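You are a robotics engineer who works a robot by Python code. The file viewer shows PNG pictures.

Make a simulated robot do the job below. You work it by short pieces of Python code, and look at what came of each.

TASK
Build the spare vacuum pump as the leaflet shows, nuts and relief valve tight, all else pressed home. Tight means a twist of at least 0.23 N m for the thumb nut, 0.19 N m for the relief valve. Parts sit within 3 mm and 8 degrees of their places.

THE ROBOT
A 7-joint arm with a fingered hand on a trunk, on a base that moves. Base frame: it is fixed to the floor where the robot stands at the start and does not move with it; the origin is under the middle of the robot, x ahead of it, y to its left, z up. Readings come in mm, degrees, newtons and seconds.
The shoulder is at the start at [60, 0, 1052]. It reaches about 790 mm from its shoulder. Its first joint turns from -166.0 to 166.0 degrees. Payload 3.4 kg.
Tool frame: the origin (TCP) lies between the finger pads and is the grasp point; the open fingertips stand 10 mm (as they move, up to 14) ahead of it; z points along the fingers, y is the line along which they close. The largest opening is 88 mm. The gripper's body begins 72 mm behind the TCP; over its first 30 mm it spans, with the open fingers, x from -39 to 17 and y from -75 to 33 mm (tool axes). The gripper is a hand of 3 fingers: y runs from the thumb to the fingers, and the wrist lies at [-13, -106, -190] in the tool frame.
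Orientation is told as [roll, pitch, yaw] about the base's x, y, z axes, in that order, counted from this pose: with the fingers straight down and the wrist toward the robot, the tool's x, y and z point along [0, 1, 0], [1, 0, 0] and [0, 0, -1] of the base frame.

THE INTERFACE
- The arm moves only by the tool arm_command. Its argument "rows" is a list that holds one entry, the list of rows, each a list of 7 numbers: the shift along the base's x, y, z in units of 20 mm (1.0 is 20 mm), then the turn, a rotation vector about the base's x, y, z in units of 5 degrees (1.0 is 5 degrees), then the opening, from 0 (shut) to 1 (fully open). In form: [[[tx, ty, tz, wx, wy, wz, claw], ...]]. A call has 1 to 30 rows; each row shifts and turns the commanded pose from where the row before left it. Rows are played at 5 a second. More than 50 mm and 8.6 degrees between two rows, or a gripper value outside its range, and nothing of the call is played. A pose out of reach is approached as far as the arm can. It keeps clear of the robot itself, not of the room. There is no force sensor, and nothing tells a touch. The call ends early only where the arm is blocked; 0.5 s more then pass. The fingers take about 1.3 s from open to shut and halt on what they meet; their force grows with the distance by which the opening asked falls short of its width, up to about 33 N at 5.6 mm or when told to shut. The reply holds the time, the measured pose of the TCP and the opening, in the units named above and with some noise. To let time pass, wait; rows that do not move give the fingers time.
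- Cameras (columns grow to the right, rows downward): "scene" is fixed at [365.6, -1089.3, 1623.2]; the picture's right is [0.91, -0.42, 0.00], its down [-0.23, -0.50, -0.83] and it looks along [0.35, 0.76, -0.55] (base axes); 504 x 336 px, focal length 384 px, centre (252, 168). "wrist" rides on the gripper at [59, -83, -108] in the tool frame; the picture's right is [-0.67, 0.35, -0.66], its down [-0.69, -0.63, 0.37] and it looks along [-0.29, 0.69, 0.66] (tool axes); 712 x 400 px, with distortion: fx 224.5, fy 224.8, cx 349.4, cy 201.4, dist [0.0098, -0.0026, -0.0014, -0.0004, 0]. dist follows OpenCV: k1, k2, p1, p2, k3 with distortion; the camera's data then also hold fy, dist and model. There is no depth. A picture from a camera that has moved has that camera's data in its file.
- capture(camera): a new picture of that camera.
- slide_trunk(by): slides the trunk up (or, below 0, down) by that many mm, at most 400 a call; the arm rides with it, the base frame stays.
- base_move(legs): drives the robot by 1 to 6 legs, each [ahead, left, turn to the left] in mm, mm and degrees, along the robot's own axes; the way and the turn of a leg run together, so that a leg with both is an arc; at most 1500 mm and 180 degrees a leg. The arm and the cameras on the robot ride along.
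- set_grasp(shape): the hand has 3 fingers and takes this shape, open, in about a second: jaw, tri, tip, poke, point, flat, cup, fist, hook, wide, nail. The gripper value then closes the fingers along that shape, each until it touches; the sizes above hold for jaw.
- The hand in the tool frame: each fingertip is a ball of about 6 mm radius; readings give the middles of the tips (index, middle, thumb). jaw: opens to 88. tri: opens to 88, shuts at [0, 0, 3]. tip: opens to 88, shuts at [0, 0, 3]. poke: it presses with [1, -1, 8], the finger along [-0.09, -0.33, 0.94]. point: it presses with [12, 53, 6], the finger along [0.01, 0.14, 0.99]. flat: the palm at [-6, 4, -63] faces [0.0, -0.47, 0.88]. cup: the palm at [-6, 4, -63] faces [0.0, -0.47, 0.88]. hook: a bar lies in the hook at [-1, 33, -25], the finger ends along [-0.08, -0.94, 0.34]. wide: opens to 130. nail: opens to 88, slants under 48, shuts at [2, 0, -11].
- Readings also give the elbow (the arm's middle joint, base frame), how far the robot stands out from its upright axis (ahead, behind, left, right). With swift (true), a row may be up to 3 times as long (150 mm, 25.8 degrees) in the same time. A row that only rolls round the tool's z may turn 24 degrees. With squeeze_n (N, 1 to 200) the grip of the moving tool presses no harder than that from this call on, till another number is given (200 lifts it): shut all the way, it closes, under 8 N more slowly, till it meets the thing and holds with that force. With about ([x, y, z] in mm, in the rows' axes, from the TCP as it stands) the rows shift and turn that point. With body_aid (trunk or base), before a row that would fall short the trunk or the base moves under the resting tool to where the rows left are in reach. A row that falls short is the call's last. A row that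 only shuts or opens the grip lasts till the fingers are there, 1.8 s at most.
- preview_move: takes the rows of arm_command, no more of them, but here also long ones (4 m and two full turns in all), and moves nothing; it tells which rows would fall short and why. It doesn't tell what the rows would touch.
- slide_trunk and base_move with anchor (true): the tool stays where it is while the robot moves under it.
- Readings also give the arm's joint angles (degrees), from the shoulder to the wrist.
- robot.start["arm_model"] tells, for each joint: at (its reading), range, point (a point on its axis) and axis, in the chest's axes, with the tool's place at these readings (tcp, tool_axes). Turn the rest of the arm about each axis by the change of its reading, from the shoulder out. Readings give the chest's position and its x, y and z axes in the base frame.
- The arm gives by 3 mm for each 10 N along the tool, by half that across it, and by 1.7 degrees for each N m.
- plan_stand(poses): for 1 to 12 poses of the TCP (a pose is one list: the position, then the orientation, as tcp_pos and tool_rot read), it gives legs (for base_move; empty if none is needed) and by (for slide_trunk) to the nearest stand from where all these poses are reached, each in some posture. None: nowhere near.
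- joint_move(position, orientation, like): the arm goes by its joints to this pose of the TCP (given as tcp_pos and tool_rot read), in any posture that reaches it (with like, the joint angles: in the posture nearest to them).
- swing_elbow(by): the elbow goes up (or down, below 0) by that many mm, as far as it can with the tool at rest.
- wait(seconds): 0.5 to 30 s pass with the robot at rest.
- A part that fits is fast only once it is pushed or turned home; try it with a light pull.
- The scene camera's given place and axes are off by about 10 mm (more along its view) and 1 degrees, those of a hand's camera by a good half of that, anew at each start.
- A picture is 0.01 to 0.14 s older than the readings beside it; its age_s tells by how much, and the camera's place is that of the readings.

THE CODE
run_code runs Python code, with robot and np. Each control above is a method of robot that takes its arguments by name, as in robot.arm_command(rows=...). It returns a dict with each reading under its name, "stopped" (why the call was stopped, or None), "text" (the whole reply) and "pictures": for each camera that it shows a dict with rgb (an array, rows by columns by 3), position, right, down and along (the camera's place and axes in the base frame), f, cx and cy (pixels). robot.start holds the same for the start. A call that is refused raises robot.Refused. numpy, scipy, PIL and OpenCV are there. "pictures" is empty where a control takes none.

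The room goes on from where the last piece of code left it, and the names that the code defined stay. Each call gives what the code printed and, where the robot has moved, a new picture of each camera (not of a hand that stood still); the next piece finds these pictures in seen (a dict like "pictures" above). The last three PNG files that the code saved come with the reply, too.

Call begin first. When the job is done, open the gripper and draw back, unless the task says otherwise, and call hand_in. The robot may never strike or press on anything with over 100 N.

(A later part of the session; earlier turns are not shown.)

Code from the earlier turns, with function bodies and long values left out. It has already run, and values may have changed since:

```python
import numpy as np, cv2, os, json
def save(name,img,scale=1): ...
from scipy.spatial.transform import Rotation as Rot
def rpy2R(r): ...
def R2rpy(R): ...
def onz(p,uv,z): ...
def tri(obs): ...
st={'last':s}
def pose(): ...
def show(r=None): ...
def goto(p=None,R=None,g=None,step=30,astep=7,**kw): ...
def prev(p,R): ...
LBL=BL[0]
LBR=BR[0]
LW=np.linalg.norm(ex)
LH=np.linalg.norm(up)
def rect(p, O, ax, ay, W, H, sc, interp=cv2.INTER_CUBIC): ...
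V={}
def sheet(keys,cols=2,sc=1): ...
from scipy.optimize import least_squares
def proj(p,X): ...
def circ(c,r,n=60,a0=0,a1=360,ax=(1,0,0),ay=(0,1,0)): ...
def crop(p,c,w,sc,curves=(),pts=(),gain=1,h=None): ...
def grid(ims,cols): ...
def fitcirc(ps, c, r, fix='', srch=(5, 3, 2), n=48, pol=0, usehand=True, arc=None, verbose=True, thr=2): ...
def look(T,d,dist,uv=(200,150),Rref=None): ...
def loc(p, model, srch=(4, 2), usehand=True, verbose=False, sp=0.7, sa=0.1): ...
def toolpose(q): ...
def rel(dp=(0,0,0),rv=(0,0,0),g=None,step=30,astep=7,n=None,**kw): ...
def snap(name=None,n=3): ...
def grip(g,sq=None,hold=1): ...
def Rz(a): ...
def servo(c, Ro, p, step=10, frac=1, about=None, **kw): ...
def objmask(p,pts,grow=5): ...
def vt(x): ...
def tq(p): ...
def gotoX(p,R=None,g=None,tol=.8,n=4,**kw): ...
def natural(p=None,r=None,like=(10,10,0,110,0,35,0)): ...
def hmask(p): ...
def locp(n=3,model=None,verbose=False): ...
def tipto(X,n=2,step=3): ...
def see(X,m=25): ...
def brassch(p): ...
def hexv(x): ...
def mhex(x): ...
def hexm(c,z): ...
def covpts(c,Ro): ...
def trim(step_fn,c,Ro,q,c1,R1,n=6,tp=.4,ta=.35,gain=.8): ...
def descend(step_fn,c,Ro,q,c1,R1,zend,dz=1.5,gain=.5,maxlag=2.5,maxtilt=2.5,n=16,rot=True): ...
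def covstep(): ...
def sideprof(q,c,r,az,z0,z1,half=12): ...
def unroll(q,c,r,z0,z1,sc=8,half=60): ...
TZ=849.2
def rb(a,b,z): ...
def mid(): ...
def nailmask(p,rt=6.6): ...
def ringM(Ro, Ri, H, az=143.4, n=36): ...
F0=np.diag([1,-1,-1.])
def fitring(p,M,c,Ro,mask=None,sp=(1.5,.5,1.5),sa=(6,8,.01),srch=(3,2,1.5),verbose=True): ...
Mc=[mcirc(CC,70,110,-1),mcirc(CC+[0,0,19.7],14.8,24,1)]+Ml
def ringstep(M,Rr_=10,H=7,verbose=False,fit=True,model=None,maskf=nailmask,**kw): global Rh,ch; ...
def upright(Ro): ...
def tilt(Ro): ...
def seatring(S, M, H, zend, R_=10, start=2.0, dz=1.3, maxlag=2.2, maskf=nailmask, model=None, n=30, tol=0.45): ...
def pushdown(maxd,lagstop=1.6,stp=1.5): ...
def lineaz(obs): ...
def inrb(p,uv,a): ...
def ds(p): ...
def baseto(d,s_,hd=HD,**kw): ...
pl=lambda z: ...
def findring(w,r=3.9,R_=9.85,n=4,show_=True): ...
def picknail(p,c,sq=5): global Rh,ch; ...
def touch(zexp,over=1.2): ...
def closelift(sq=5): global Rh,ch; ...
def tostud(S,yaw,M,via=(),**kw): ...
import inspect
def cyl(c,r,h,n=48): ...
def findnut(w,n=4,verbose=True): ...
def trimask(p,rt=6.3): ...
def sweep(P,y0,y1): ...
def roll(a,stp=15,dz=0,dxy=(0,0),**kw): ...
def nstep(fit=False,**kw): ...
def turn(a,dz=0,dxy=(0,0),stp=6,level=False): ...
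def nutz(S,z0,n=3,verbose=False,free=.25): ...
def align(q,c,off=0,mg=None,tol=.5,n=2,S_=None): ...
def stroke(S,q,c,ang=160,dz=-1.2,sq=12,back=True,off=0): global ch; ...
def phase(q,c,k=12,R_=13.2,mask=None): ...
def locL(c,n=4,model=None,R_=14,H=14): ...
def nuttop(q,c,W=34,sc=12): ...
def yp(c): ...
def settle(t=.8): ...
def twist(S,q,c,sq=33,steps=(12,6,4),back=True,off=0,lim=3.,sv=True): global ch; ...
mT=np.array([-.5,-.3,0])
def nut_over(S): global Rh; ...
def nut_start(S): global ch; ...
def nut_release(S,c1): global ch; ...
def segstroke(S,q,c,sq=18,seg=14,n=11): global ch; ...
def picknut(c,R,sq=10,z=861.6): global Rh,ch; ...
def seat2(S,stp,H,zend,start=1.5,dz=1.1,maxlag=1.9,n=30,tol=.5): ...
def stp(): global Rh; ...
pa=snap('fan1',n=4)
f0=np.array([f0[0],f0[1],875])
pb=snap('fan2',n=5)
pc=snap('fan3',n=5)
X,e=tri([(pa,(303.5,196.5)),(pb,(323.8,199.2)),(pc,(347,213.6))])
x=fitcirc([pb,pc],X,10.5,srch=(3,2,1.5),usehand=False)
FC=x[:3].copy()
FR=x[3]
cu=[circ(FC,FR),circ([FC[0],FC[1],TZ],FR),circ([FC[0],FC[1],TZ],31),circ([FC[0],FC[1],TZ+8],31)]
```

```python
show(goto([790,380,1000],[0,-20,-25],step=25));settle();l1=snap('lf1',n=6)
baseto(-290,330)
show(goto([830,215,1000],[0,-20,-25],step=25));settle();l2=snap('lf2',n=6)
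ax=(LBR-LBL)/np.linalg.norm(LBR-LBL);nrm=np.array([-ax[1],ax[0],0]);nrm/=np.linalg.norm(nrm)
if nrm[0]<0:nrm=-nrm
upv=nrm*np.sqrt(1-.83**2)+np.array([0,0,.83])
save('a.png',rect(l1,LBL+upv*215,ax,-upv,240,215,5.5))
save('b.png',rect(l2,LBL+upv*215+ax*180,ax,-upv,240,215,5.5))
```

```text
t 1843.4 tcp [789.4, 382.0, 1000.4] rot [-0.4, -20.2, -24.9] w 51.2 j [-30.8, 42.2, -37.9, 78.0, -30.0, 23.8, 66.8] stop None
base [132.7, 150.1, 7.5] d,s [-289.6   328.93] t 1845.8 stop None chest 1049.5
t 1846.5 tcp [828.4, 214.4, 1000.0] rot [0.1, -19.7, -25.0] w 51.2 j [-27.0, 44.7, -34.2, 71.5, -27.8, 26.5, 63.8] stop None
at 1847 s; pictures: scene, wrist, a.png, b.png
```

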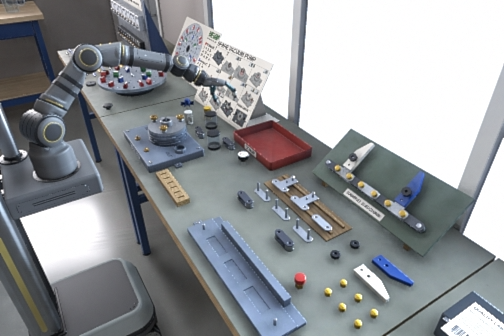

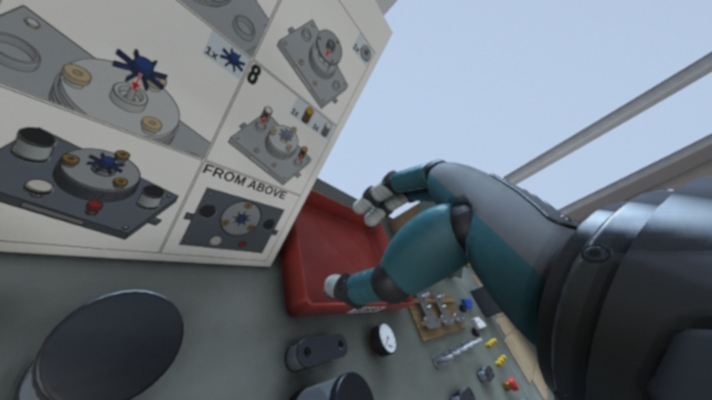

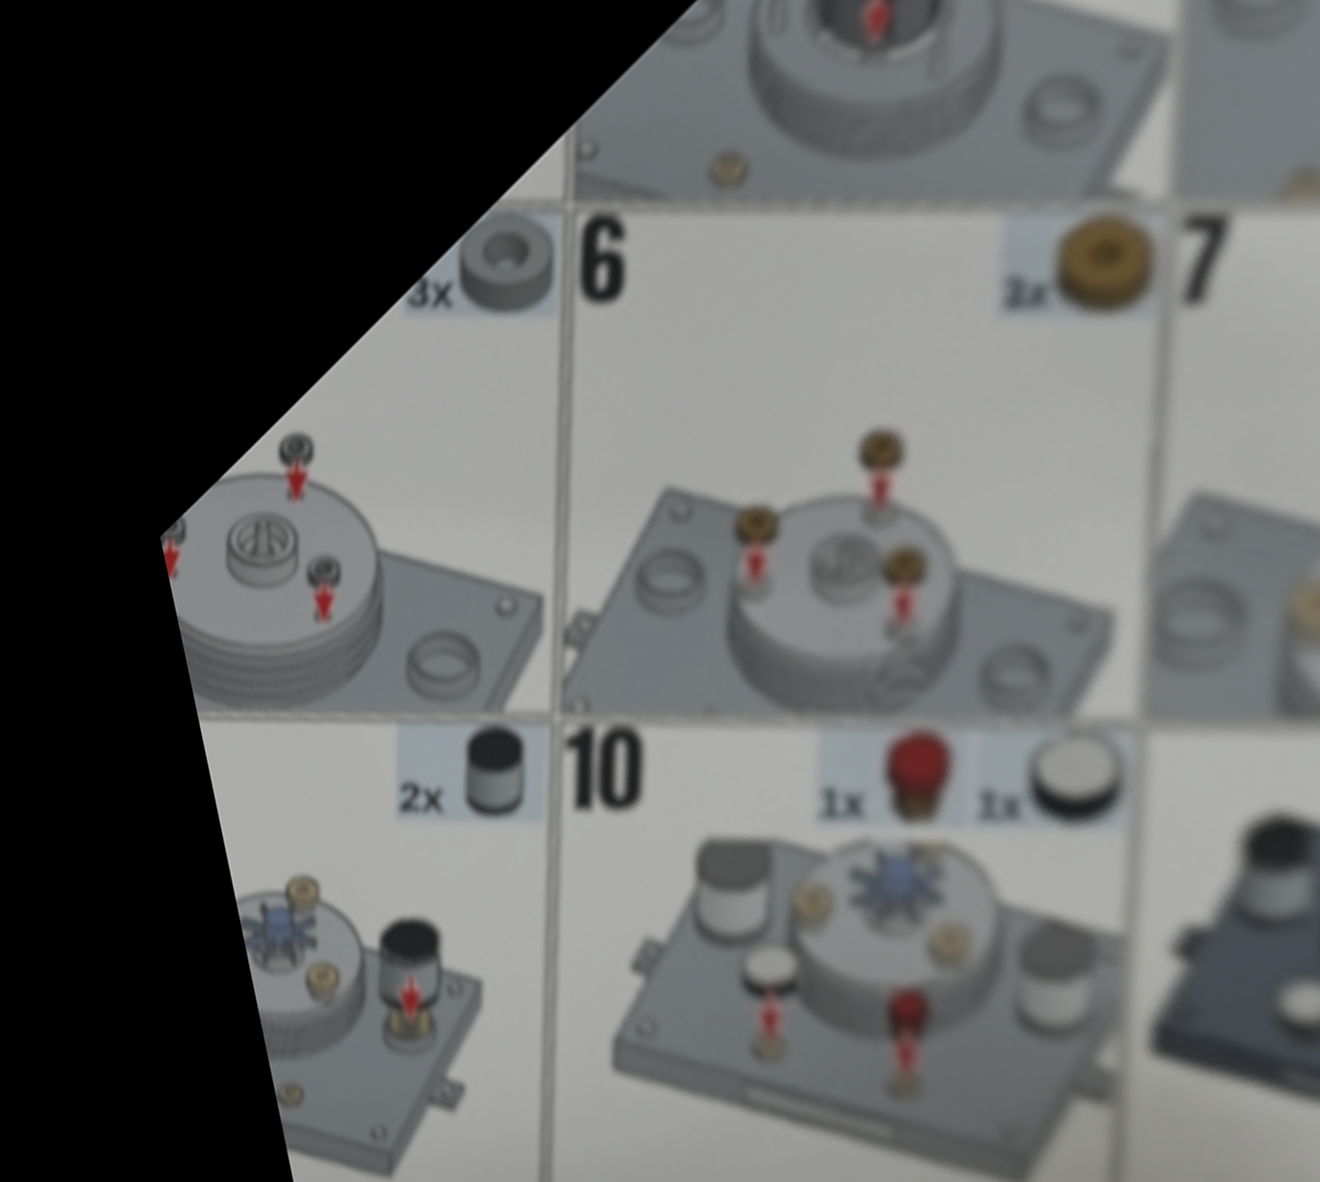

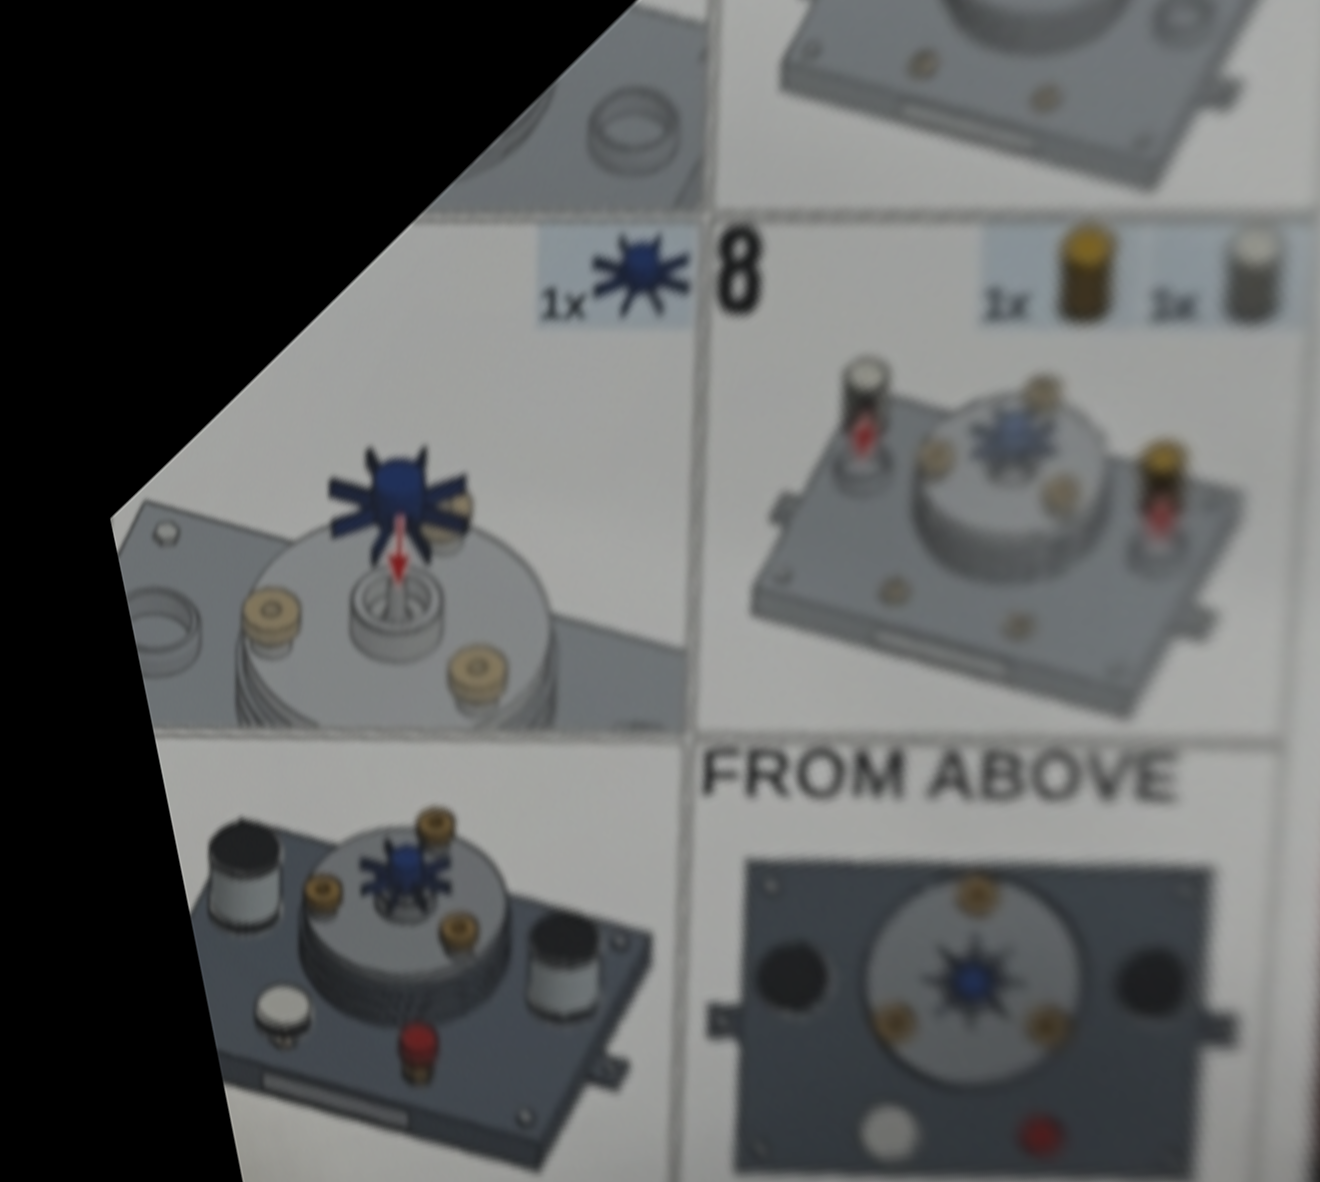

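```python
show(goto([720,250,1040],[0,0,10],step=30))
top={'b':[(297,178),(317,177.3),(286,195.3),(293,222),(315,237),(333.5,231),(340.5,212.5)],'c':[(323,189),(340.5,191.5),(311,204.3),(313.5,232),(333,248),(352,245.5),(361,229)]}
bot={'b':[(292,182.3),(281.5,199.7),(288.5,225),(309.5,239),(328.5,233.5)],'c':[(317.5,193.5),(305.5,208),(308.8,234),(327.5,250.8),(347.5,248)]}
def fres(x):
    r=[]
    for D,z in ((top,x[2]),(bot,x[3])):
        for k,q in (('b',pb),('c',pc)):
            for u in D[k]:
                X=onz(q,u,z)[:2]-x[4:6];a=np.degrees(np.arctan2(X[1],X[0]));r+=[np.linalg.norm(X)-x[1],((a-x[0]+22.5)%45-22.5)*.55]
    return np.array(r)
best=min((least_squares(fres,[a,32,861,851,*FC[:2]]) for a in range(0,45,8)),key=lambda o:o.cost);print(best.x,np.std(best.fun))
```

```text
t 1849.5 tcp [720.6, 250.0, 1040.0] rot [-0.3, 0.1, 9.8] w 51.2 j [3.0, 20.6, 5.1, 85.5, -2.0, 37.1, -0.1] stop None
[  5.14  31.88 860.76 851.72 760.47 564.6 ] 0.5736282339107226
at 1850 s; pictures: scene, wrist
```

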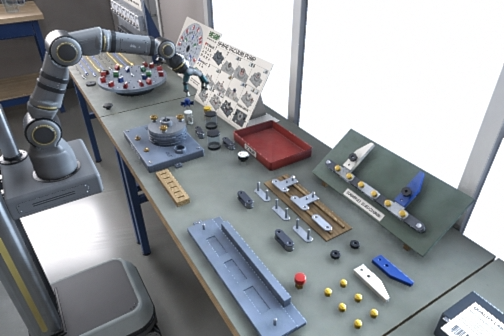

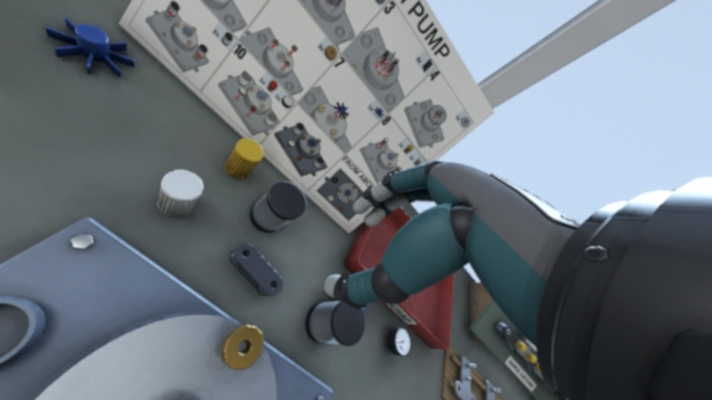

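```python
ps=[]
for y in (10,70):
    R=rpy2R([0,0,y]);t=np.array([591,232,995.])+R@np.array([-40,40,0]);t[2]=1000
    show(goto(t,R,step=25));settle();ps.append(locp(n=5,model=Mc,verbose=True))
x=fitcirc(ps,[591,232,972.2],3.6,srch=(2,1.5,1.2),usehand=False,n=30)
save('a.png',grid([crop(q,np.array([591,232,964.]),70,10,[circ(x[:3],x[3]),circ([591,232,957],20)],gain=1.2) for q in ps],2))
```

```text
t 1851.1 tcp [636.9, 197.6, 999.5] rot [0.2, -0.3, 9.8] w 51.2 j [12.6, 4.4, 6.9, 114.2, 11.1, 24.9, -16.8] stop None
  loc [-0.28  0.1   0.15  0.02 -0.02 -0.02] n 205 inl 164 med 0.24
t 1854.1 tcp [643.4, 255.9, 1001.5] rot [0.2, 0.1, 70.3] w 51.2 j [22.0, 22.7, 17.3, 91.0, 33.5, 58.0, -85.3] stop None
  loc [-0.92 -0.16 -0.93 -0.    0.01 -0.06] n 184 inl 168 med 0.17
  circle [590.88 232.21 970.35   3.55] n 60 med 0.3
at 1855 s; pictures: scene, wrist, a.png
```

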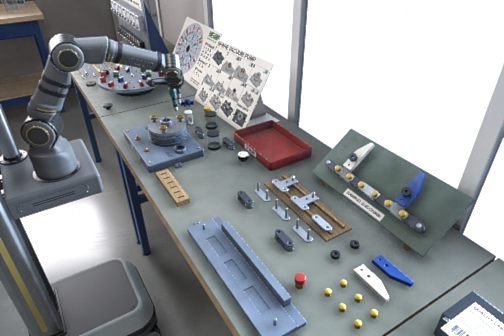

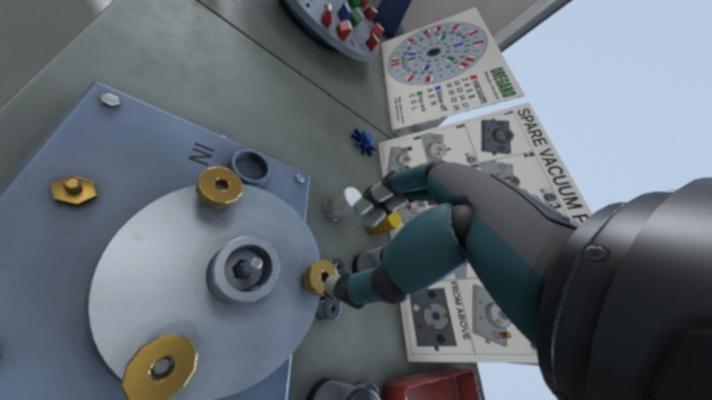

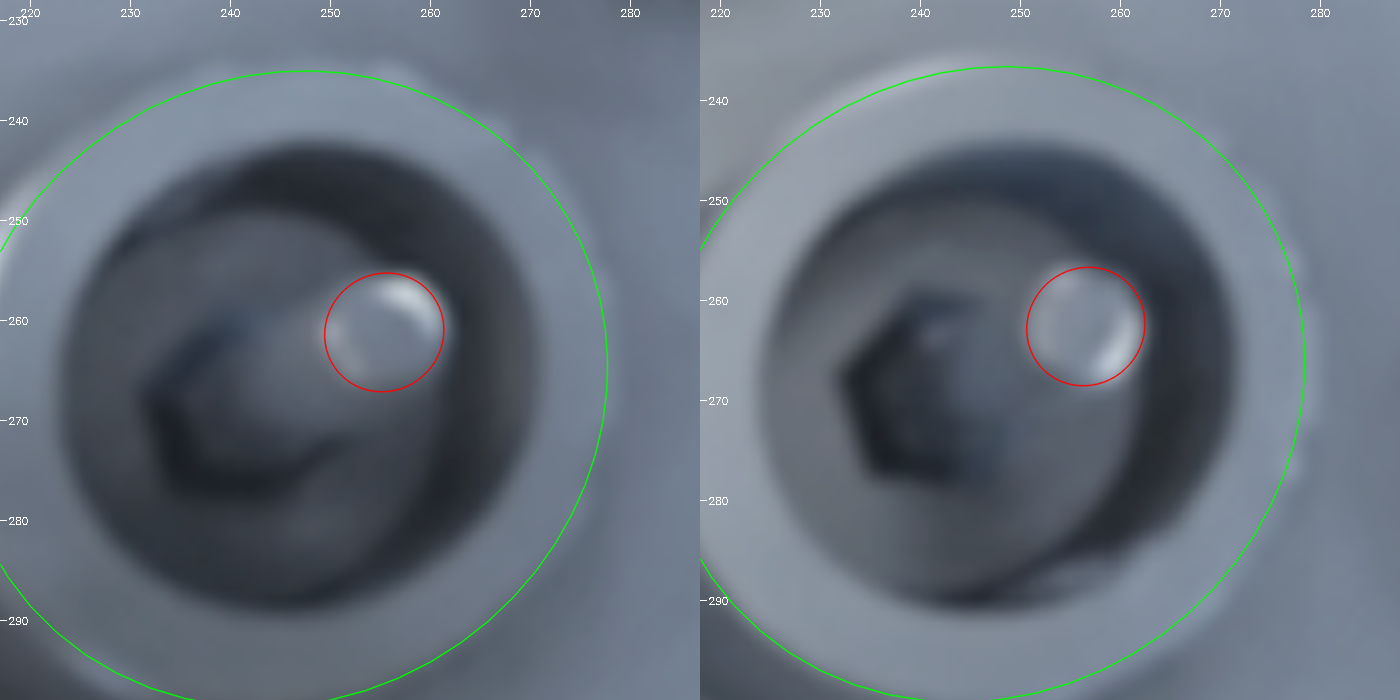

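```python
SH=np.array([590.9,232.15,971.3])
show(goto([620,300,1030],[0,0,20],step=30))
baseto(-285,510)
natural([735,550,950],[0,0,27.6])
def fanparts(Rhub=11.8,Ht=25.8,Rb=32,zt=11.6,zb=2.4,th=1.3):
    # frame: origin top centre of the hub, z up, a blade along +x
    P=[cyl([0,0,0],Rhub,Ht,24)]
    B=np.array([[x,y,z-Ht] for x in(Rhub-1,Rb) for y in(-th,th) for z in(zb,zt)])
    return P+[B@Rz(45*k).T for k in range(8)]
def render(q,parts,c,Ro,box,ss=4,blur=.9):
    x0,y0,w,h=box;m=np.zeros((h*ss,w*ss),np.uint8)
    for Vx in parts:
        uv=(proj(q,c+Vx@Ro.T)-[x0,y0]+.5)*ss-.5;hh=cv2.convexHull((uv*16).astype(np.int32));cv2.fillConvexPoly(m,hh,255,cv2.LINE_AA,4)
    m=cv2.resize(m,(w,h),interpolation=cv2.INTER_AREA).astype(np.float32)/255
    return cv2.GaussianBlur(m,(0,0),blur)
def bluemap(p,lo=.17,hi=.33):
    f=p['rgb'].astype(np.float32)+4;return np.clip(((f[...,2]-f[...,0])/(f[...,2]+f[...,0])-lo)/(hi-lo),0,1)
def fitmask(q,obs,fn,x0,sig,mask,box,verbose=True,it=8):
    x0=np.array(x0,float);x=x0.copy();sig=np.array(sig,float);fr=np.where(sig>0)[0];X0,Y0,w,h=box
    o=obs[Y0:Y0+h,X0:X0+w];wt=(mask[Y0:Y0+h,X0:X0+w]==0)*1.
    for k in range(it):
        bl=2.0 if k<2 else .0
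        def f(x):
            m=render(q,*fn(x),box);d=(m-o)*wt
            return (cv2.GaussianBlur(d.astype(np.float32),(0,0),bl) if bl else d).ravel()*1.5
        r=f(x);J=[]
        for i in fr:
            e=np.zeros(len(x));e[i]=.35 if sig[i]<50 else 1;J.append((f(x+e)-f(x-e))/(2*e[i]))
        J=np.array(J).T;A=J.T@J+np.diag(1/sig[fr]**2);dx=np.linalg.solve(A,-J.T@r-(x-x0)[fr]/sig[fr]**2);x[fr]+=dx
        if k>2 and np.abs(dx).max()<.03:break
    if verbose:print('  mask fit',x,'res %.1f'%(f(x)**2).sum())
    return x
def boxof(q,c,w=100):
    u=proj(q,c);return (int(np.clip(u[0]-w/2,0,712-w)),int(np.clip(u[1]-w/2,0,400-w)),w,w)
def showparts(q,parts,c,Ro,w=100,sc=7,gain=1.3):
    cu=[]
    for Vx in parts:
        X=c+Vx@Ro.T;hh=cv2.convexHull(proj(q,X).astype(np.float32),returnPoints=False)[:,0];cu.append(X[np.r_[hh,hh[0]]])
    return crop(q,c-Ro[:,2]*12,w,sc,cu,gain=gain)
FC=np.array([760.7,564.7,875.])
R=rpy2R([0,0,27.6]);t=FC-R@mT;t[2]=900
grip(.42,sq=12);show(gotoX(t,R,step=20));settle();p=snap('fan4',n=5)
fn=lambda x:(fanparts(x[4],x[2]-TZ,x[5],x[6],x[7],x[8]),np.array(x[:3]),Rz(x[3]))
x=fitmask(p,bluemap(p),fn,[*FC,5.1,11.8,32,11.6,2.4,1.3],[2,2,1,3,1,1,1,1,.5],hmask(p),boxof(p,FC-[0,0,12]))
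save('a.png',grid([showparts(p,*fn(x)),(np.dstack([bluemap(p)]*3)[195:295,270:370]*255).astype(np.uint8).repeat(7,0).repeat(7,1)],2))
```

```text
t 1857.1 tcp [620.4, 301.4, 1028.1] rot [-0.1, 0.2, 19.9] w 51.2 j [3.6, 3.1, 12.7, 109.9, 3.2, 30.3, -6.0] stop None
base [112.0, 331.9, 7.4] d,s [-286.55  511.88] t 1858.9 stop None chest 1051.1
t 1860.9 tcp [736.0, 549.4, 949.8] rot [0.0, 0.3, 27.9] w 51.2 j [-4.4, 41.6, 9.7, 70.7, 0.1, 31.8, -10.9] stop None
grip 37.2 [[6.8, 23.5, 2.8], [-7.5, 23.7, 3.3], [-0.3, -25.5, 2.8]] [736.0, 549.3, 949.9]
t 1866.3 tcp [760.7, 566.9, 899.7] rot [0.2, -0.1, 27.9] w 37.5 j [-6.4, 53.1, 8.9, 60.4, -0.7, 30.3, -10.5] stop None
  mask fit [760.26 566.56 874.29   5.66  11.65  31.88  11.03   1.7    1.1 ] res 121.5
at 1867 s; pictures: scene, wrist, a.png
```

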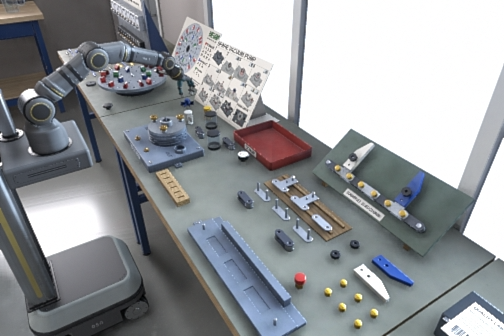

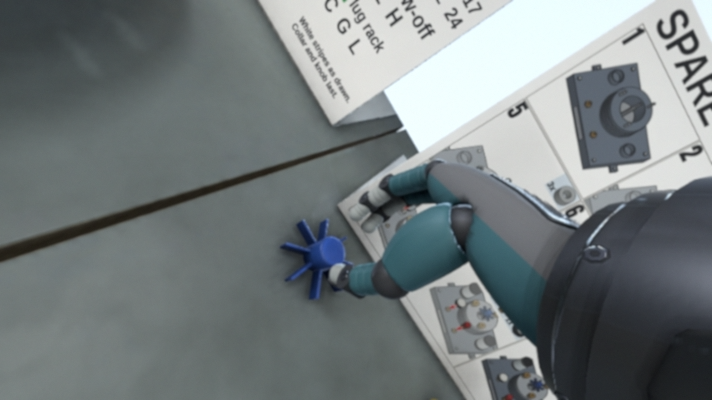

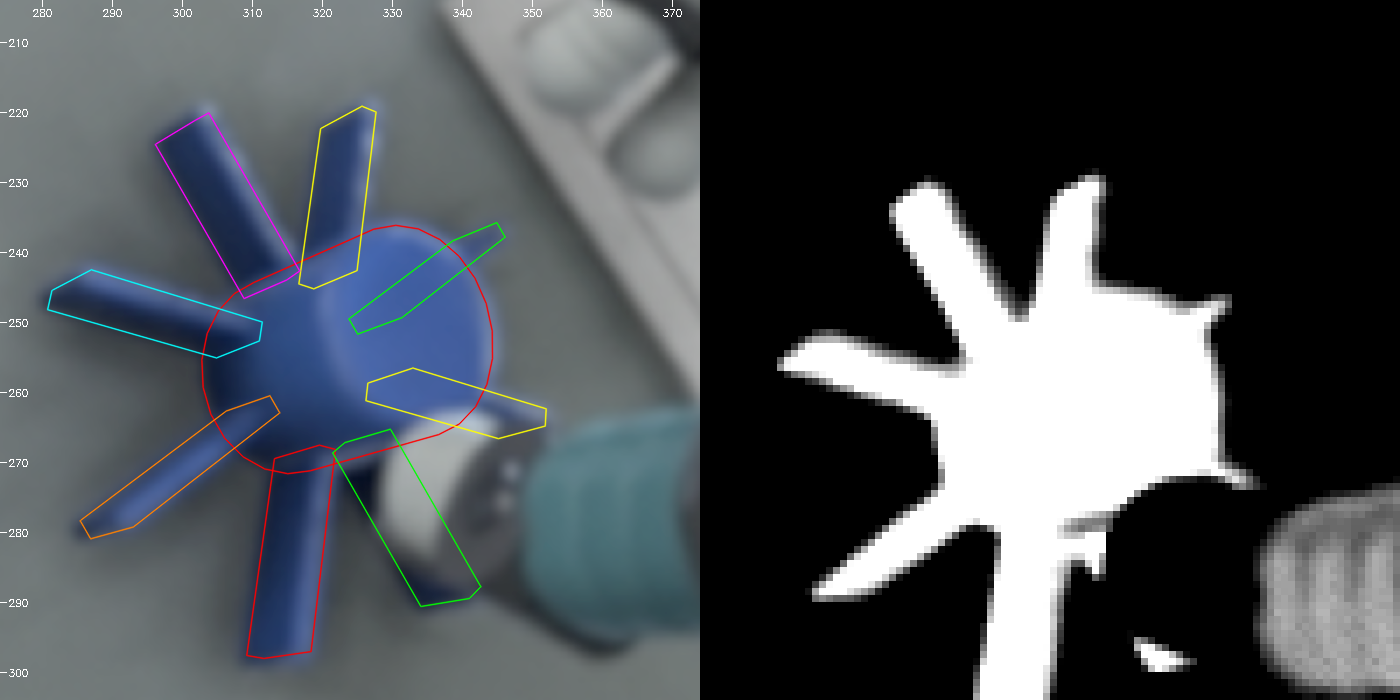

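```python
FP=fanparts(11.65,25.1,31.9,11.0,1.7,1.15);FC=x[:3].copy();fyaw=x[3]
def fanpose(q,c,Ro,sp=(2,2,.01),sa=(.01,.01,2),verbose=True,mask=None,lo=.17,hi=.33):
    fn=lambda x:(FP,c+x[:3],Rot.from_rotvec(x[3:],degrees=True).as_matrix()@Ro)
    x=fitmask(q,bluemap(q,lo,hi),fn,np.zeros(6),[*sp,*sa],hmask(q) if mask is None else mask,boxof(q,c-Ro[:,2]*12,110),verbose=verbose)
    return fn(x)[1:]
R=rpy2R([0,0,28]);t=FC-R@mT;t[2]=882;gotoX(t,R,step=8,n=2);t[2]=872.5;gotoX(t,R,step=3,n=1);settle(.5)
c=FC;Ro=Rz(fyaw)
for i in range(3):
    p0=snap(n=3);c,Ro=fanpose(p0,c,Ro);P,Rr=toolpose(p0);e=Rr.T@(c-P);print('fan in tool',e)
    if np.linalg.norm((e-mT)[:2])<.8 and abs(P[2]-871.5)<.8:break
    d=c-Rr@mT-P;d[2]=871.5-P[2];rel(d*.8,step=3);settle(.5)
ch=Rr.T@(c-P);Rh=Rr.T@Ro
grip(0,6,hold=1);grip(0,11,hold=1)
rel([0,0,24],step=8);settle(.6);print(st['last']['fingertips'],st['last']['grip_width'])
p=snap(n=4);ch,Rh=fanpose(tq(p),ch,Rh,sp=(1.5,1.5,.5),sa=(3,3,3));print(ch,Rot.from_matrix(Rh@F0.T).as_rotvec(degrees=True))
save('a.png',grid([showparts(p0,FP,c,Ro),showparts(tq(p),FP,ch,Rh)],2))
```

```text
mask fit [ 0.56 -1.19  0.   -0.    0.   -0.08] res 106.5
fan in tool [-2.11  1.03 -0.73]
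  mask fit [ 0.53  0.18  0.    0.    0.   -0.06] res 123.5
fan in tool [-0.58 -0.29 -2.52]
grip 18.5 [[7.2, 14.3, 3.1], [-7.5, 13.5, 2.6], [0.3, -17.8, 1.4]] [760.8, 566.1, 871.9]
grip 16.0 [[7.2, 12.9, 4.3], [-7.0, 13.0, 4.1], [0.1, -17.2, 2.0]] [760.8, 566.2, 872.2]
[[7.2, 12.9, 4.3], [-7.8, 13.4, 3.3], [0.1, -17.2, 2.0]] 16.1
  mask fit [ 0.97 -0.77 -0.73  0.82 -0.18  0.68] res 97.6
[ 0.38 -1.06 -3.24] [  0.07  -0.32 113.43]
at 1877 s; pictures: scene, wrist, a.png
```

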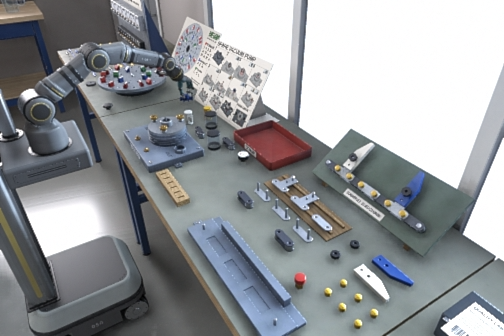

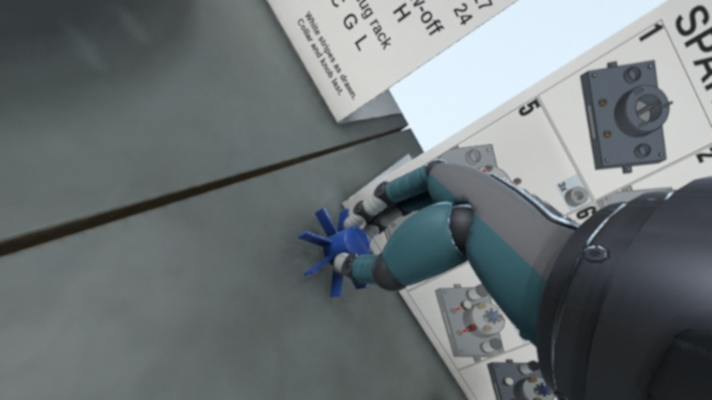

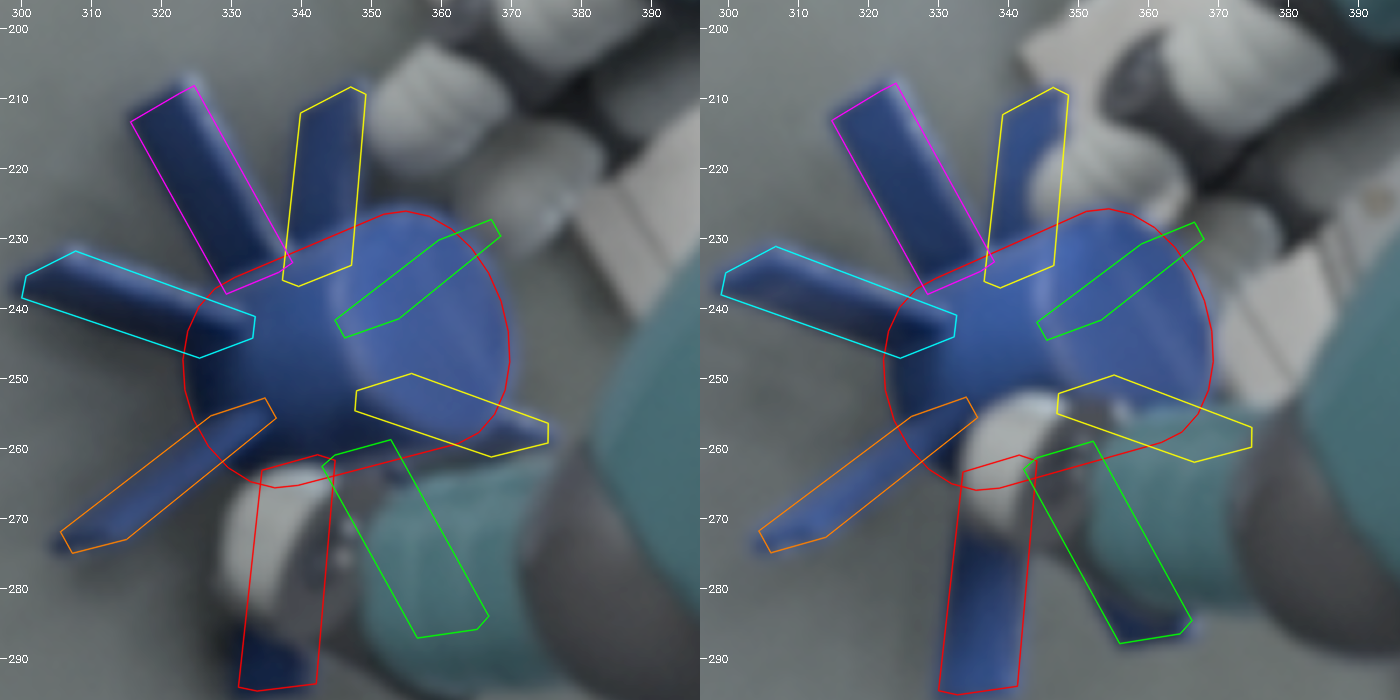

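```python
show(goto([735,555,960],step=20))
show(goto([600,420,1045],[0,0,29],step=25))
baseto(-305,350)
natural([591,232,1040],[0,0,29])
settle()
def fstep(fit=True,verbose=False,sp=(1,.7,.15),sa=(1,1,1.5)):
    global ch,Rh
    p=snap(n=3)
    if fit:ch,Rh=fanpose(tq(p),ch,Rh,sp=sp,sa=sa,verbose=verbose,lo=.24,hi=.38)
    P,Rr=toolpose(p);pts=P+(ch+np.vstack(FP)@Rh.T)@Rr.T
    q=loc(p,Mc,usehand=objmask(p,pts,3),sp=.45,sa=.05,verbose=verbose);P,Rr=toolpose(q)
    return q,P+Rr@ch,Rr@Rh
q,c1,R1=fstep(verbose=True);print(c1-SH,tilt(R1),np.degrees(np.arctan2(R1[1,0],R1[0,0])))
RF=Rz(7.45)
servo(SH+[0,0,25.1+7],RF,q,step=8);settle()
q,c1,R1=fstep(verbose=True);print(c1-R1[:,2]*25.1-SH,tilt(R1),np.degrees(np.arctan2(R1[1,0],R1[0,0])));show()
save('a.png',grid([showparts(q,FP+[cyl(R1.T@(SH-c1),3.7,10)],c1,R1),(np.dstack([bluemap(q,.24,.38)]*3)[198:298,298:398]*255).astype(np.uint8).repeat(7,0).repeat(7,1)],2))
```

```text
t 1878.7 tcp [736.3, 553.9, 960.7] rot [0.0, 0.4, 28.2] w 16.1 j [-5.1, 41.7, 9.6, 68.2, -0.2, 34.3, -10.6] stop None
t 1881.6 tcp [600.4, 420.9, 1046.0] rot [-0.2, -0.1, 29.1] w 16.2 j [20.0, 0.9, 16.6, 109.5, 24.2, 37.8, -40.2] stop None
base [117.3, 171.5, 7.3] d,s [-302.09  352.14] t 1883.3 stop None chest 1050.8
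t 1885.3 tcp [590.9, 232.3, 1039.6] rot [-0.1, 0.1, 28.9] w 16.2 j [-9.7, -1.5, -17.4, 112.9, 27.4, 38.7, -46.5] stop None
  mask fit [ 0.52 -0.02  0.08 -2.35 -2.12 -0.74] res 323.7
  loc [-0.15 -0.    0.15  0.02 -0.    0.02] n 221 inl 189 med 0.22
[-1.56  0.22 71.39] 3.0346807953286863 6.265468844975687
  mask fit [-0.11 -0.26  0.11 -0.49  0.35 -0.17] res 217.7
  loc [-0.91  0.03 -0.08  0.01  0.02  0.06] n 202 inl 166 med 0.23
[0.15 0.42 6.36] 0.8508636148128329 7.484029979147682
t 1888.4 tcp [593.4, 232.3, 999.8] rot [2.3, 1.9, 30.0] w 16.2 j [-8.5, 3.8, -17.8, 114.4, 35.3, 37.3, -54.8] stop None
at 1888 s; pictures: scene, wrist, a.png
```

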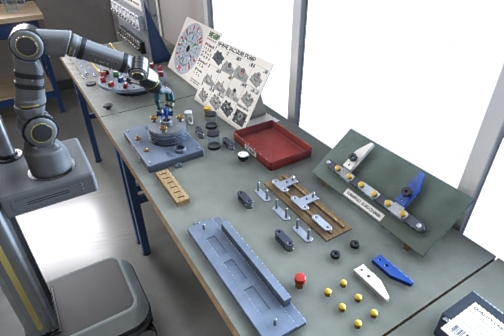

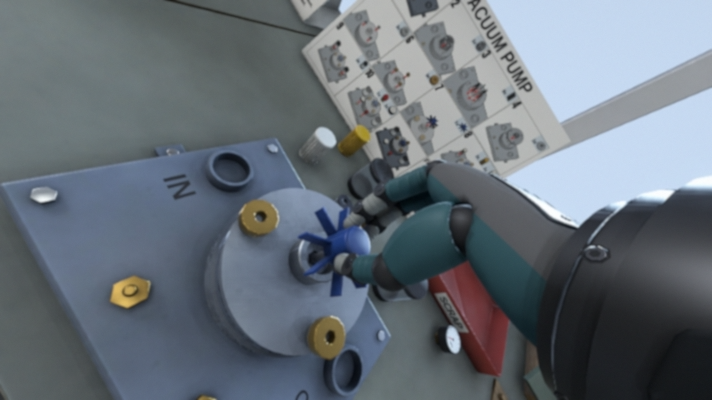

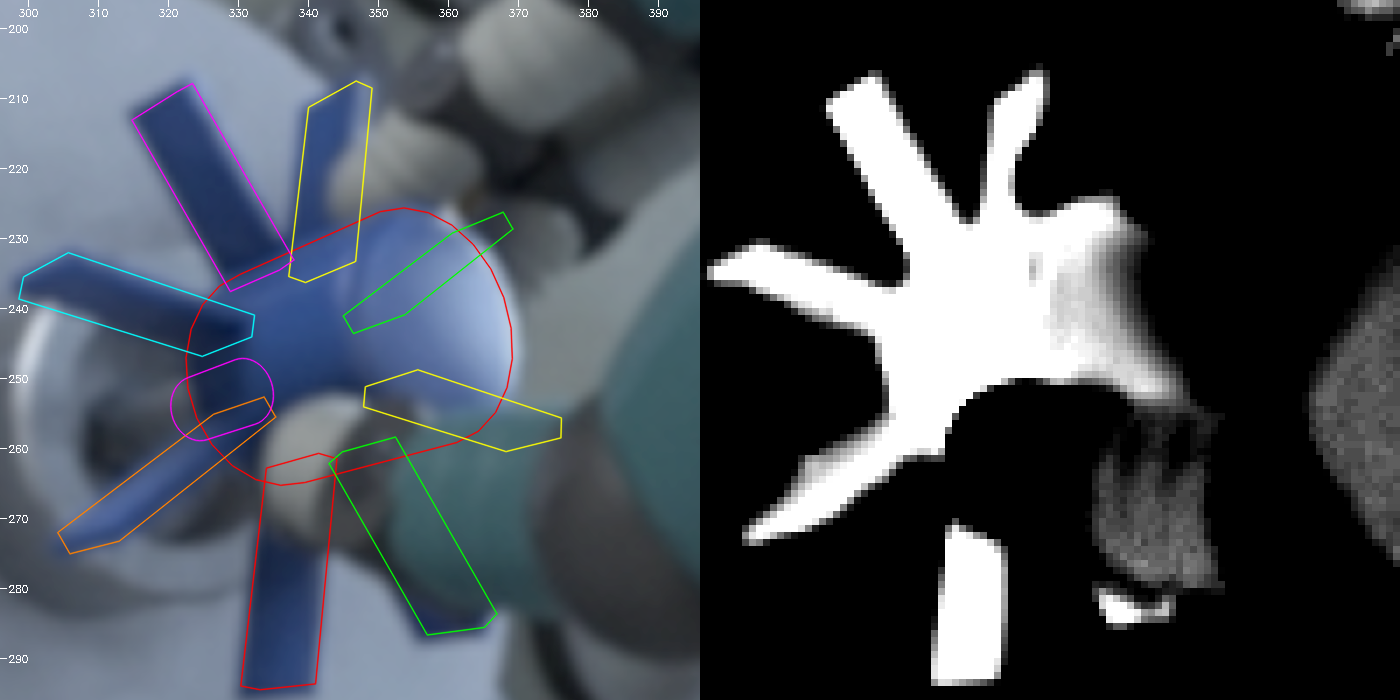

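```python
RhF=Rot.from_rotvec([0.07,-.32,113.43],degrees=True).as_matrix()@F0
def fmask(p):
    m=hmask(p).copy();m[215:262,348:380]=1;return m
def fstep(fit=True,verbose=False,sp=(1,.7,.1),sa=(.4,.4,1.5)):
    global ch,Rh
    p=snap(n=3)
    if fit:
        c0=ch.copy();c0[2]=chz
        ch,Rh=fanpose(tq(p),c0,RhF,sp=sp,sa=sa,verbose=verbose,lo=.22,hi=.36,mask=fmask(p))
    P,Rr=toolpose(p);pts=P+(ch+np.vstack(FP)@Rh.T)@Rr.T
    q=loc(p,Mc,usehand=objmask(p,pts,3),sp=.45,sa=.05,verbose=verbose);P,Rr=toolpose(q)
    return q,P+Rr@ch,Rr@Rh
chz=-3.1
q,c1,R1=fstep(verbose=True,sa=(1.5,1.5,1.5));print(ch,Rot.from_matrix(Rh@RhF.T).as_rotvec(degrees=True))
q,c1,R1=fstep(verbose=True)
servo(SH+[0,0,25.1+5],RF,q,step=8);settle()
q,c1,R1=fstep(verbose=True);print(c1-R1[:,2]*25.1-SH,tilt(R1),np.degrees(np.arctan2(R1[1,0],R1[0,0])));show()
ok,q,c1,R1=seat2(SH,fstep,25.1,984,maxlag=2.2)
q,c1,R1=fstep(verbose=True,sp=(1,1,1),sa=(1.5,1.5,1.5));print(c1-R1[:,2]*25.1-SH,tilt(R1));show()
save('a.png',showparts(q,FP+[cyl(R1.T@(SH-c1),3.7,10)],c1,R1))
```

```text
mask fit [-0.23  0.07 -0.   -2.11 -0.77 -0.87] res 125.1
  loc [-0.9   0.04 -0.08  0.01  0.02  0.06] n 202 inl 165 med 0.22
[ 0.56 -1.26 -3.1 ] [-2.11 -0.77 -0.87]
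  mask fit [-0.17  0.27  0.   -0.86 -0.16 -0.64] res 135.1
  loc [-0.9   0.04 -0.08  0.01  0.03  0.06] n 201 inl 165 med 0.22
  mask fit [-0.05  0.13  0.02 -0.93 -0.2  -0.74] res 157.9
  loc [-1.14 -0.28  0.08 -0.03  0.02  0.03] n 203 inl 170 med 0.22
[0.19 0.24 5.48] 0.16112510244133063 7.733621461982142
t 1890.0 tcp [593.1, 232.9, 998.7] rot [0.4, 0.8, 30.4] w 16.2 j [-9.0, 2.6, -17.4, 116.1, 34.8, 34.5, -55.6] stop None
  e 0.18 0.24 up 5.49 lag 0.0 [ 0.35 -0.89 -3.08]
  e 0.18 -0.69 up 4.27 lag 0.0 [ 0.32 -0.84 -3.08]
  e -0.20 -0.23 up 3.04 lag 0.0 [ 0.36 -0.83 -3.09]
  e 0.31 -0.25 up 2.69 lag 0.0 [ 0.37 -0.81 -3.08]
  e -0.25 0.27 up 1.42 lag 0.0 [ 0.38 -0.85 -3.09]
  e 0.34 -0.90 up 0.10 lag 0.0 [ 0.33 -0.78 -3.09]
  e -0.11 1.09 up -0.31 lag 0.0 [ 0.38 -0.83 -3.08]
  e 0.03 0.83 up -0.34 lag 0.0 [ 0.53 -0.53 -3.07]
  e 0.20 -0.06 up -0.61 lag 0.0 [ 0.54 -0.49 -3.07]
  e 0.21 -0.99 up -0.95 lag 0.8 [ 0.53 -0.46 -3.07]
  e -0.10 -0.42 up -1.97 lag 0.7 [ 0.49 -0.44 -3.07]
  e -0.23 -0.40 up -3.28 lag 0.4 [-0.15 -0.64 -3.07]
  e 0.06 -0.41 up -4.51 lag 0.8 [-0.12 -0.74 -3.07]
  e -0.37 0.03 up -6.69 lag 0.1 [-0.17 -0.79 -3.08]
  e -0.03 0.02 up -7.98 lag 0.5 [-0.1  -0.86 -3.08]
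  e -0.13 -0.19 up -10.10 lag 0.0 [-0.2  -0.96 -3.08]
  e -0.17 -0.14 up -11.07 lag 0.7 [-0.27 -1.06 -3.08]
  e -0.32 -0.14 up -13.25 lag 0.0 [-0.28 -1.1  -3.09]
  mask fit [ 0.02  0.02  0.09 -0.27 -0.27 -1.14] res 173.9
  loc [-0.   -0.54  0.09 -0.05 -0.02 -0.  ] n 187 inl 149 med 0.19
[ -0.19  -0.16 -13.34] 0.8510328790165697
t 1902.1 tcp [591.5, 233.8, 979.8] rot [0.4, 0.9, 30.4] w 15.6 j [-8.5, 4.4, -17.0, 117.9, 38.7, 32.0, -59.8] stop None
at 1902 s; pictures: scene, wrist, a.png
```

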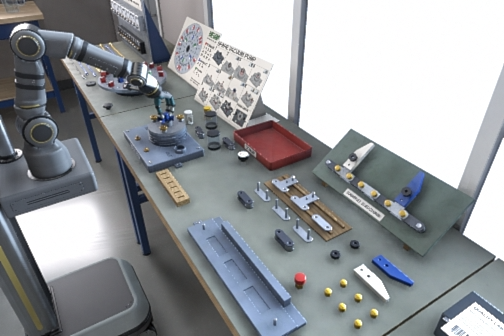

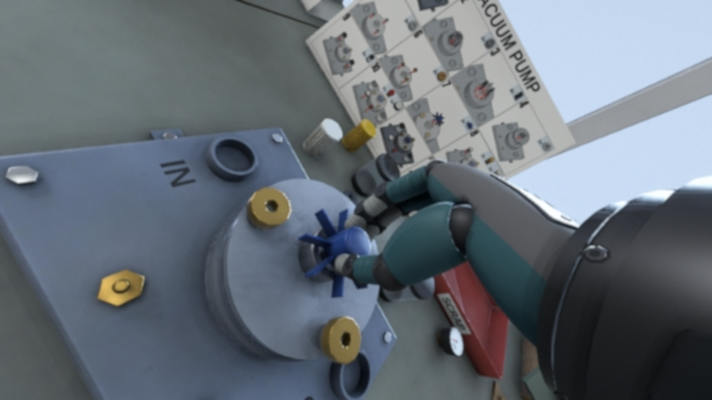

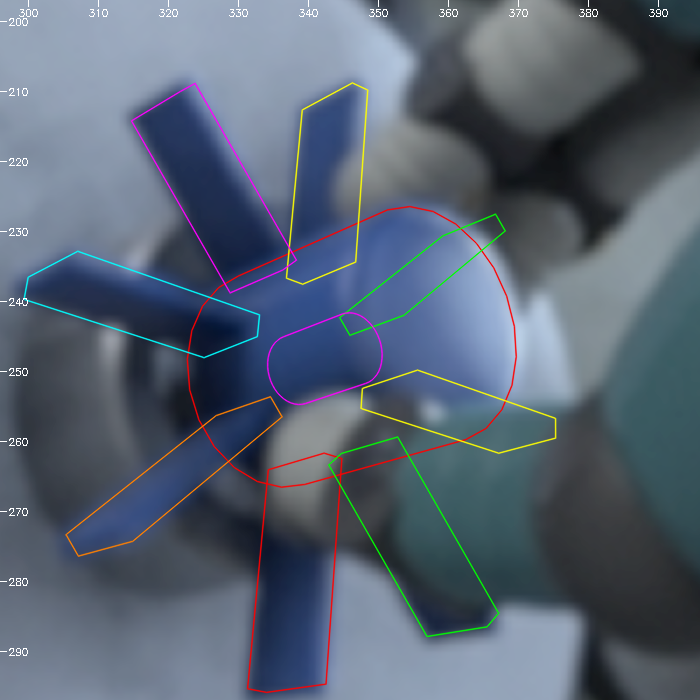

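```python
z=pose()[0][2]
for i in range(6):
    rel([0,0,-1.2]);r=settle(.5);z-=1.2;q,c1,R1=fstep(sp=(.5,.5,2),sa=(.5,.5,1.5));print('lag %.1f'%(r['tcp_pos'][2]-z),'bottom %.2f'%(c1[2]-25.1),ch)
    if r['tcp_pos'][2]-z>2.6 or ch[2]<-4.5:break
grip(.42,hold=1);rel([0,0,8],step=3);show(rel([0,0,25],step=10));settle()
def fanworld(c,Ro,n=4,sp=(.2,.2,2),sa=(.01,.01,3)):
    p=snap(n=n);q=loc(p,Mc,usehand=objmask(p,c+np.vstack(FP)@Ro.T,3),sp=.45,sa=.05)
    m=hmask(p).copy();cv2.fillConvexPoly(m,cv2.convexHull(proj(q,circ(c,14)).astype(np.int32)),1)
    c,Ro=fanpose(q,np.array([SH[0],SH[1],c[2]]),upright(Ro),sp=sp,sa=sa,lo=.22,hi=.36,mask=m)
    print('fan top',c,'bottom %.2f'%(c[2]-25.1),'yaw %.1f'%np.degrees(np.arctan2(Ro[1,0],Ro[0,0])));return q,c,Ro
q,cF,RoF=fanworld(c1,R1)
save('a.png',showparts(q,FP,cF,RoF))
```

```text
lag 0.7 bottom 957.06 [-0.3  -1.05 -3.26]
lag 1.5 bottom 956.87 [-0.19 -0.8  -3.54]
lag 2.0 bottom 956.75 [-0.3  -1.16 -3.66]
lag 3.0 bottom 956.77 [-0.3  -1.27 -3.76]
grip 38.8 [[6.5, 25.6, 2.9], [-7.1, 25.5, 3.3], [0.0, -24.5, 1.4]] [591.9, 231.9, 978.5]
t 1910.2 tcp [593.1, 233.7, 1007.8] rot [0.2, 0.8, 30.5] w 37.7 j [-8.9, 1.8, -17.2, 115.3, 33.0, 35.7, -53.5] stop None
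  mask fit [ 0.17  0.02  1.19 -0.   -0.    0.46] res 201.1
fan top [591.07 232.17 983.06] bottom 957.96 yaw 8.3
at 1911 s; pictures: scene, wrist, a.png
```

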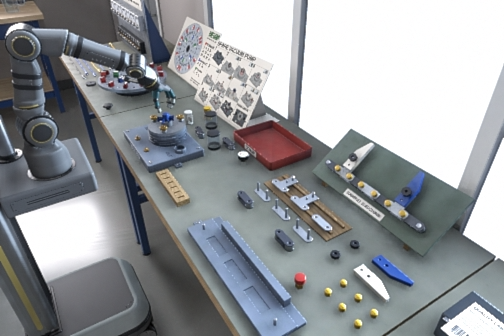

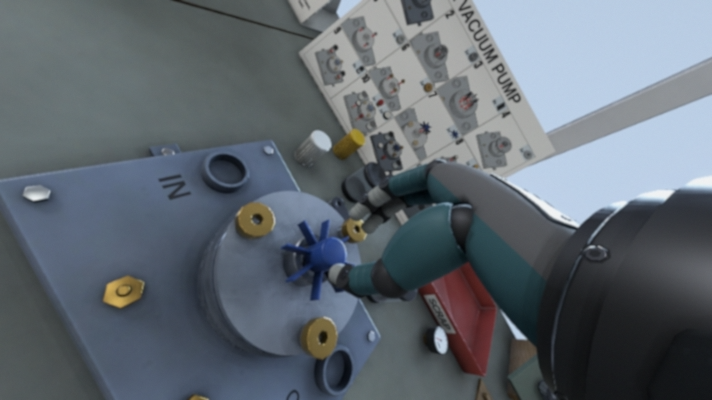

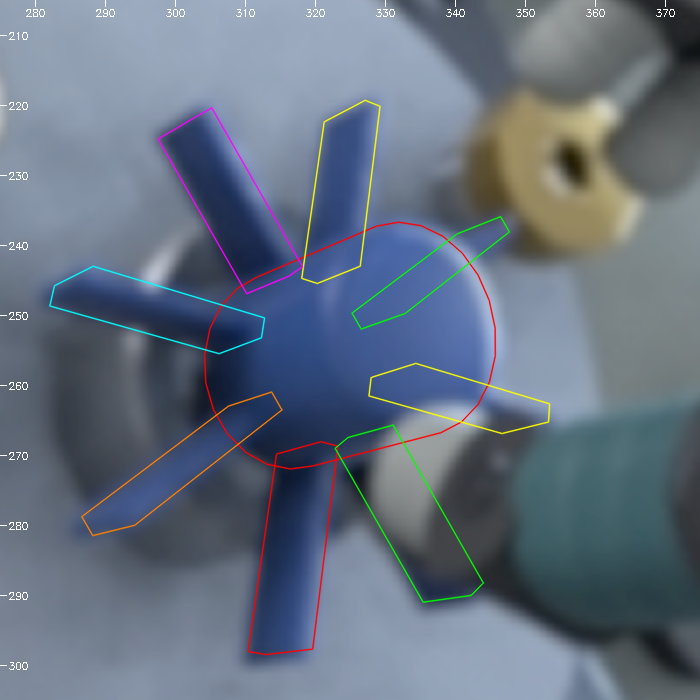

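```python
def presstop(X,yaw,over=8,off=(0,1,0),lift=25,pic=None):
    R=rpy2R([0,0,yaw]);t=np.array(X,float)-R@np.array(off)+[0,0,10.5]
    gotoX(t+[0,0,8],R,step=12,n=2);z=pose()[0][2];out=[]
    rel([0,0,t[2]-z],step=2);z=t[2];d=0
    while d<over:
        r=rel([0,0,-2],step=1);r=rel();z-=2;d+=2;lag=r['tcp_pos'][2]-z;out.append('%.1f(%.1f)'%(r['tcp_pos'][2],lag))
        if r['stopped'] or lag>9:break
    r=settle(.6);print('press',' '.join(out),r['tcp_pos'],r['fingertips']);pp=snap(n=2)
    rel([0,0,d+4],step=3);rel([0,0,lift],step=12);return pp
grip(0,12,hold=1)
pp=presstop([SH[0],SH[1],982.6],30,over=10)
grip(.42);settle()
q,cF2,RoF=fanworld(cF,RoF)
save('a.png',grid([crop(pp,(345,245),100,7,gain=1.3),showparts(q,FP,cF2,RoF)],2))
```

```text
grip 0.0 [[8.3, 0.6, 3.7], [-8.0, 1.0, 3.5], [0.0, -3.8, 1.9]] [593.1, 233.7, 1007.8]
press 994.1(3.0) 994.4(5.3) 994.3(7.2) 994.2(9.1) [592.4, 233.0, 994.2] [[6.2, 0.8, 3.4], [-7.7, -0.6, 3.0], [-0.2, -1.8, 1.1]]
grip 36.2 [[6.5, 24.6, 4.5], [-7.1, 23.8, 3.0], [-0.6, -25.2, 2.2]] [590.5, 229.8, 1023.4]
  mask fit [ 0.17 -0.14 -0.56  0.   -0.   -0.53] res 178.6
fan top [591.07 232.01 982.51] bottom 957.41 yaw 7.8
at 1926 s; pictures: scene, wrist, a.png
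```

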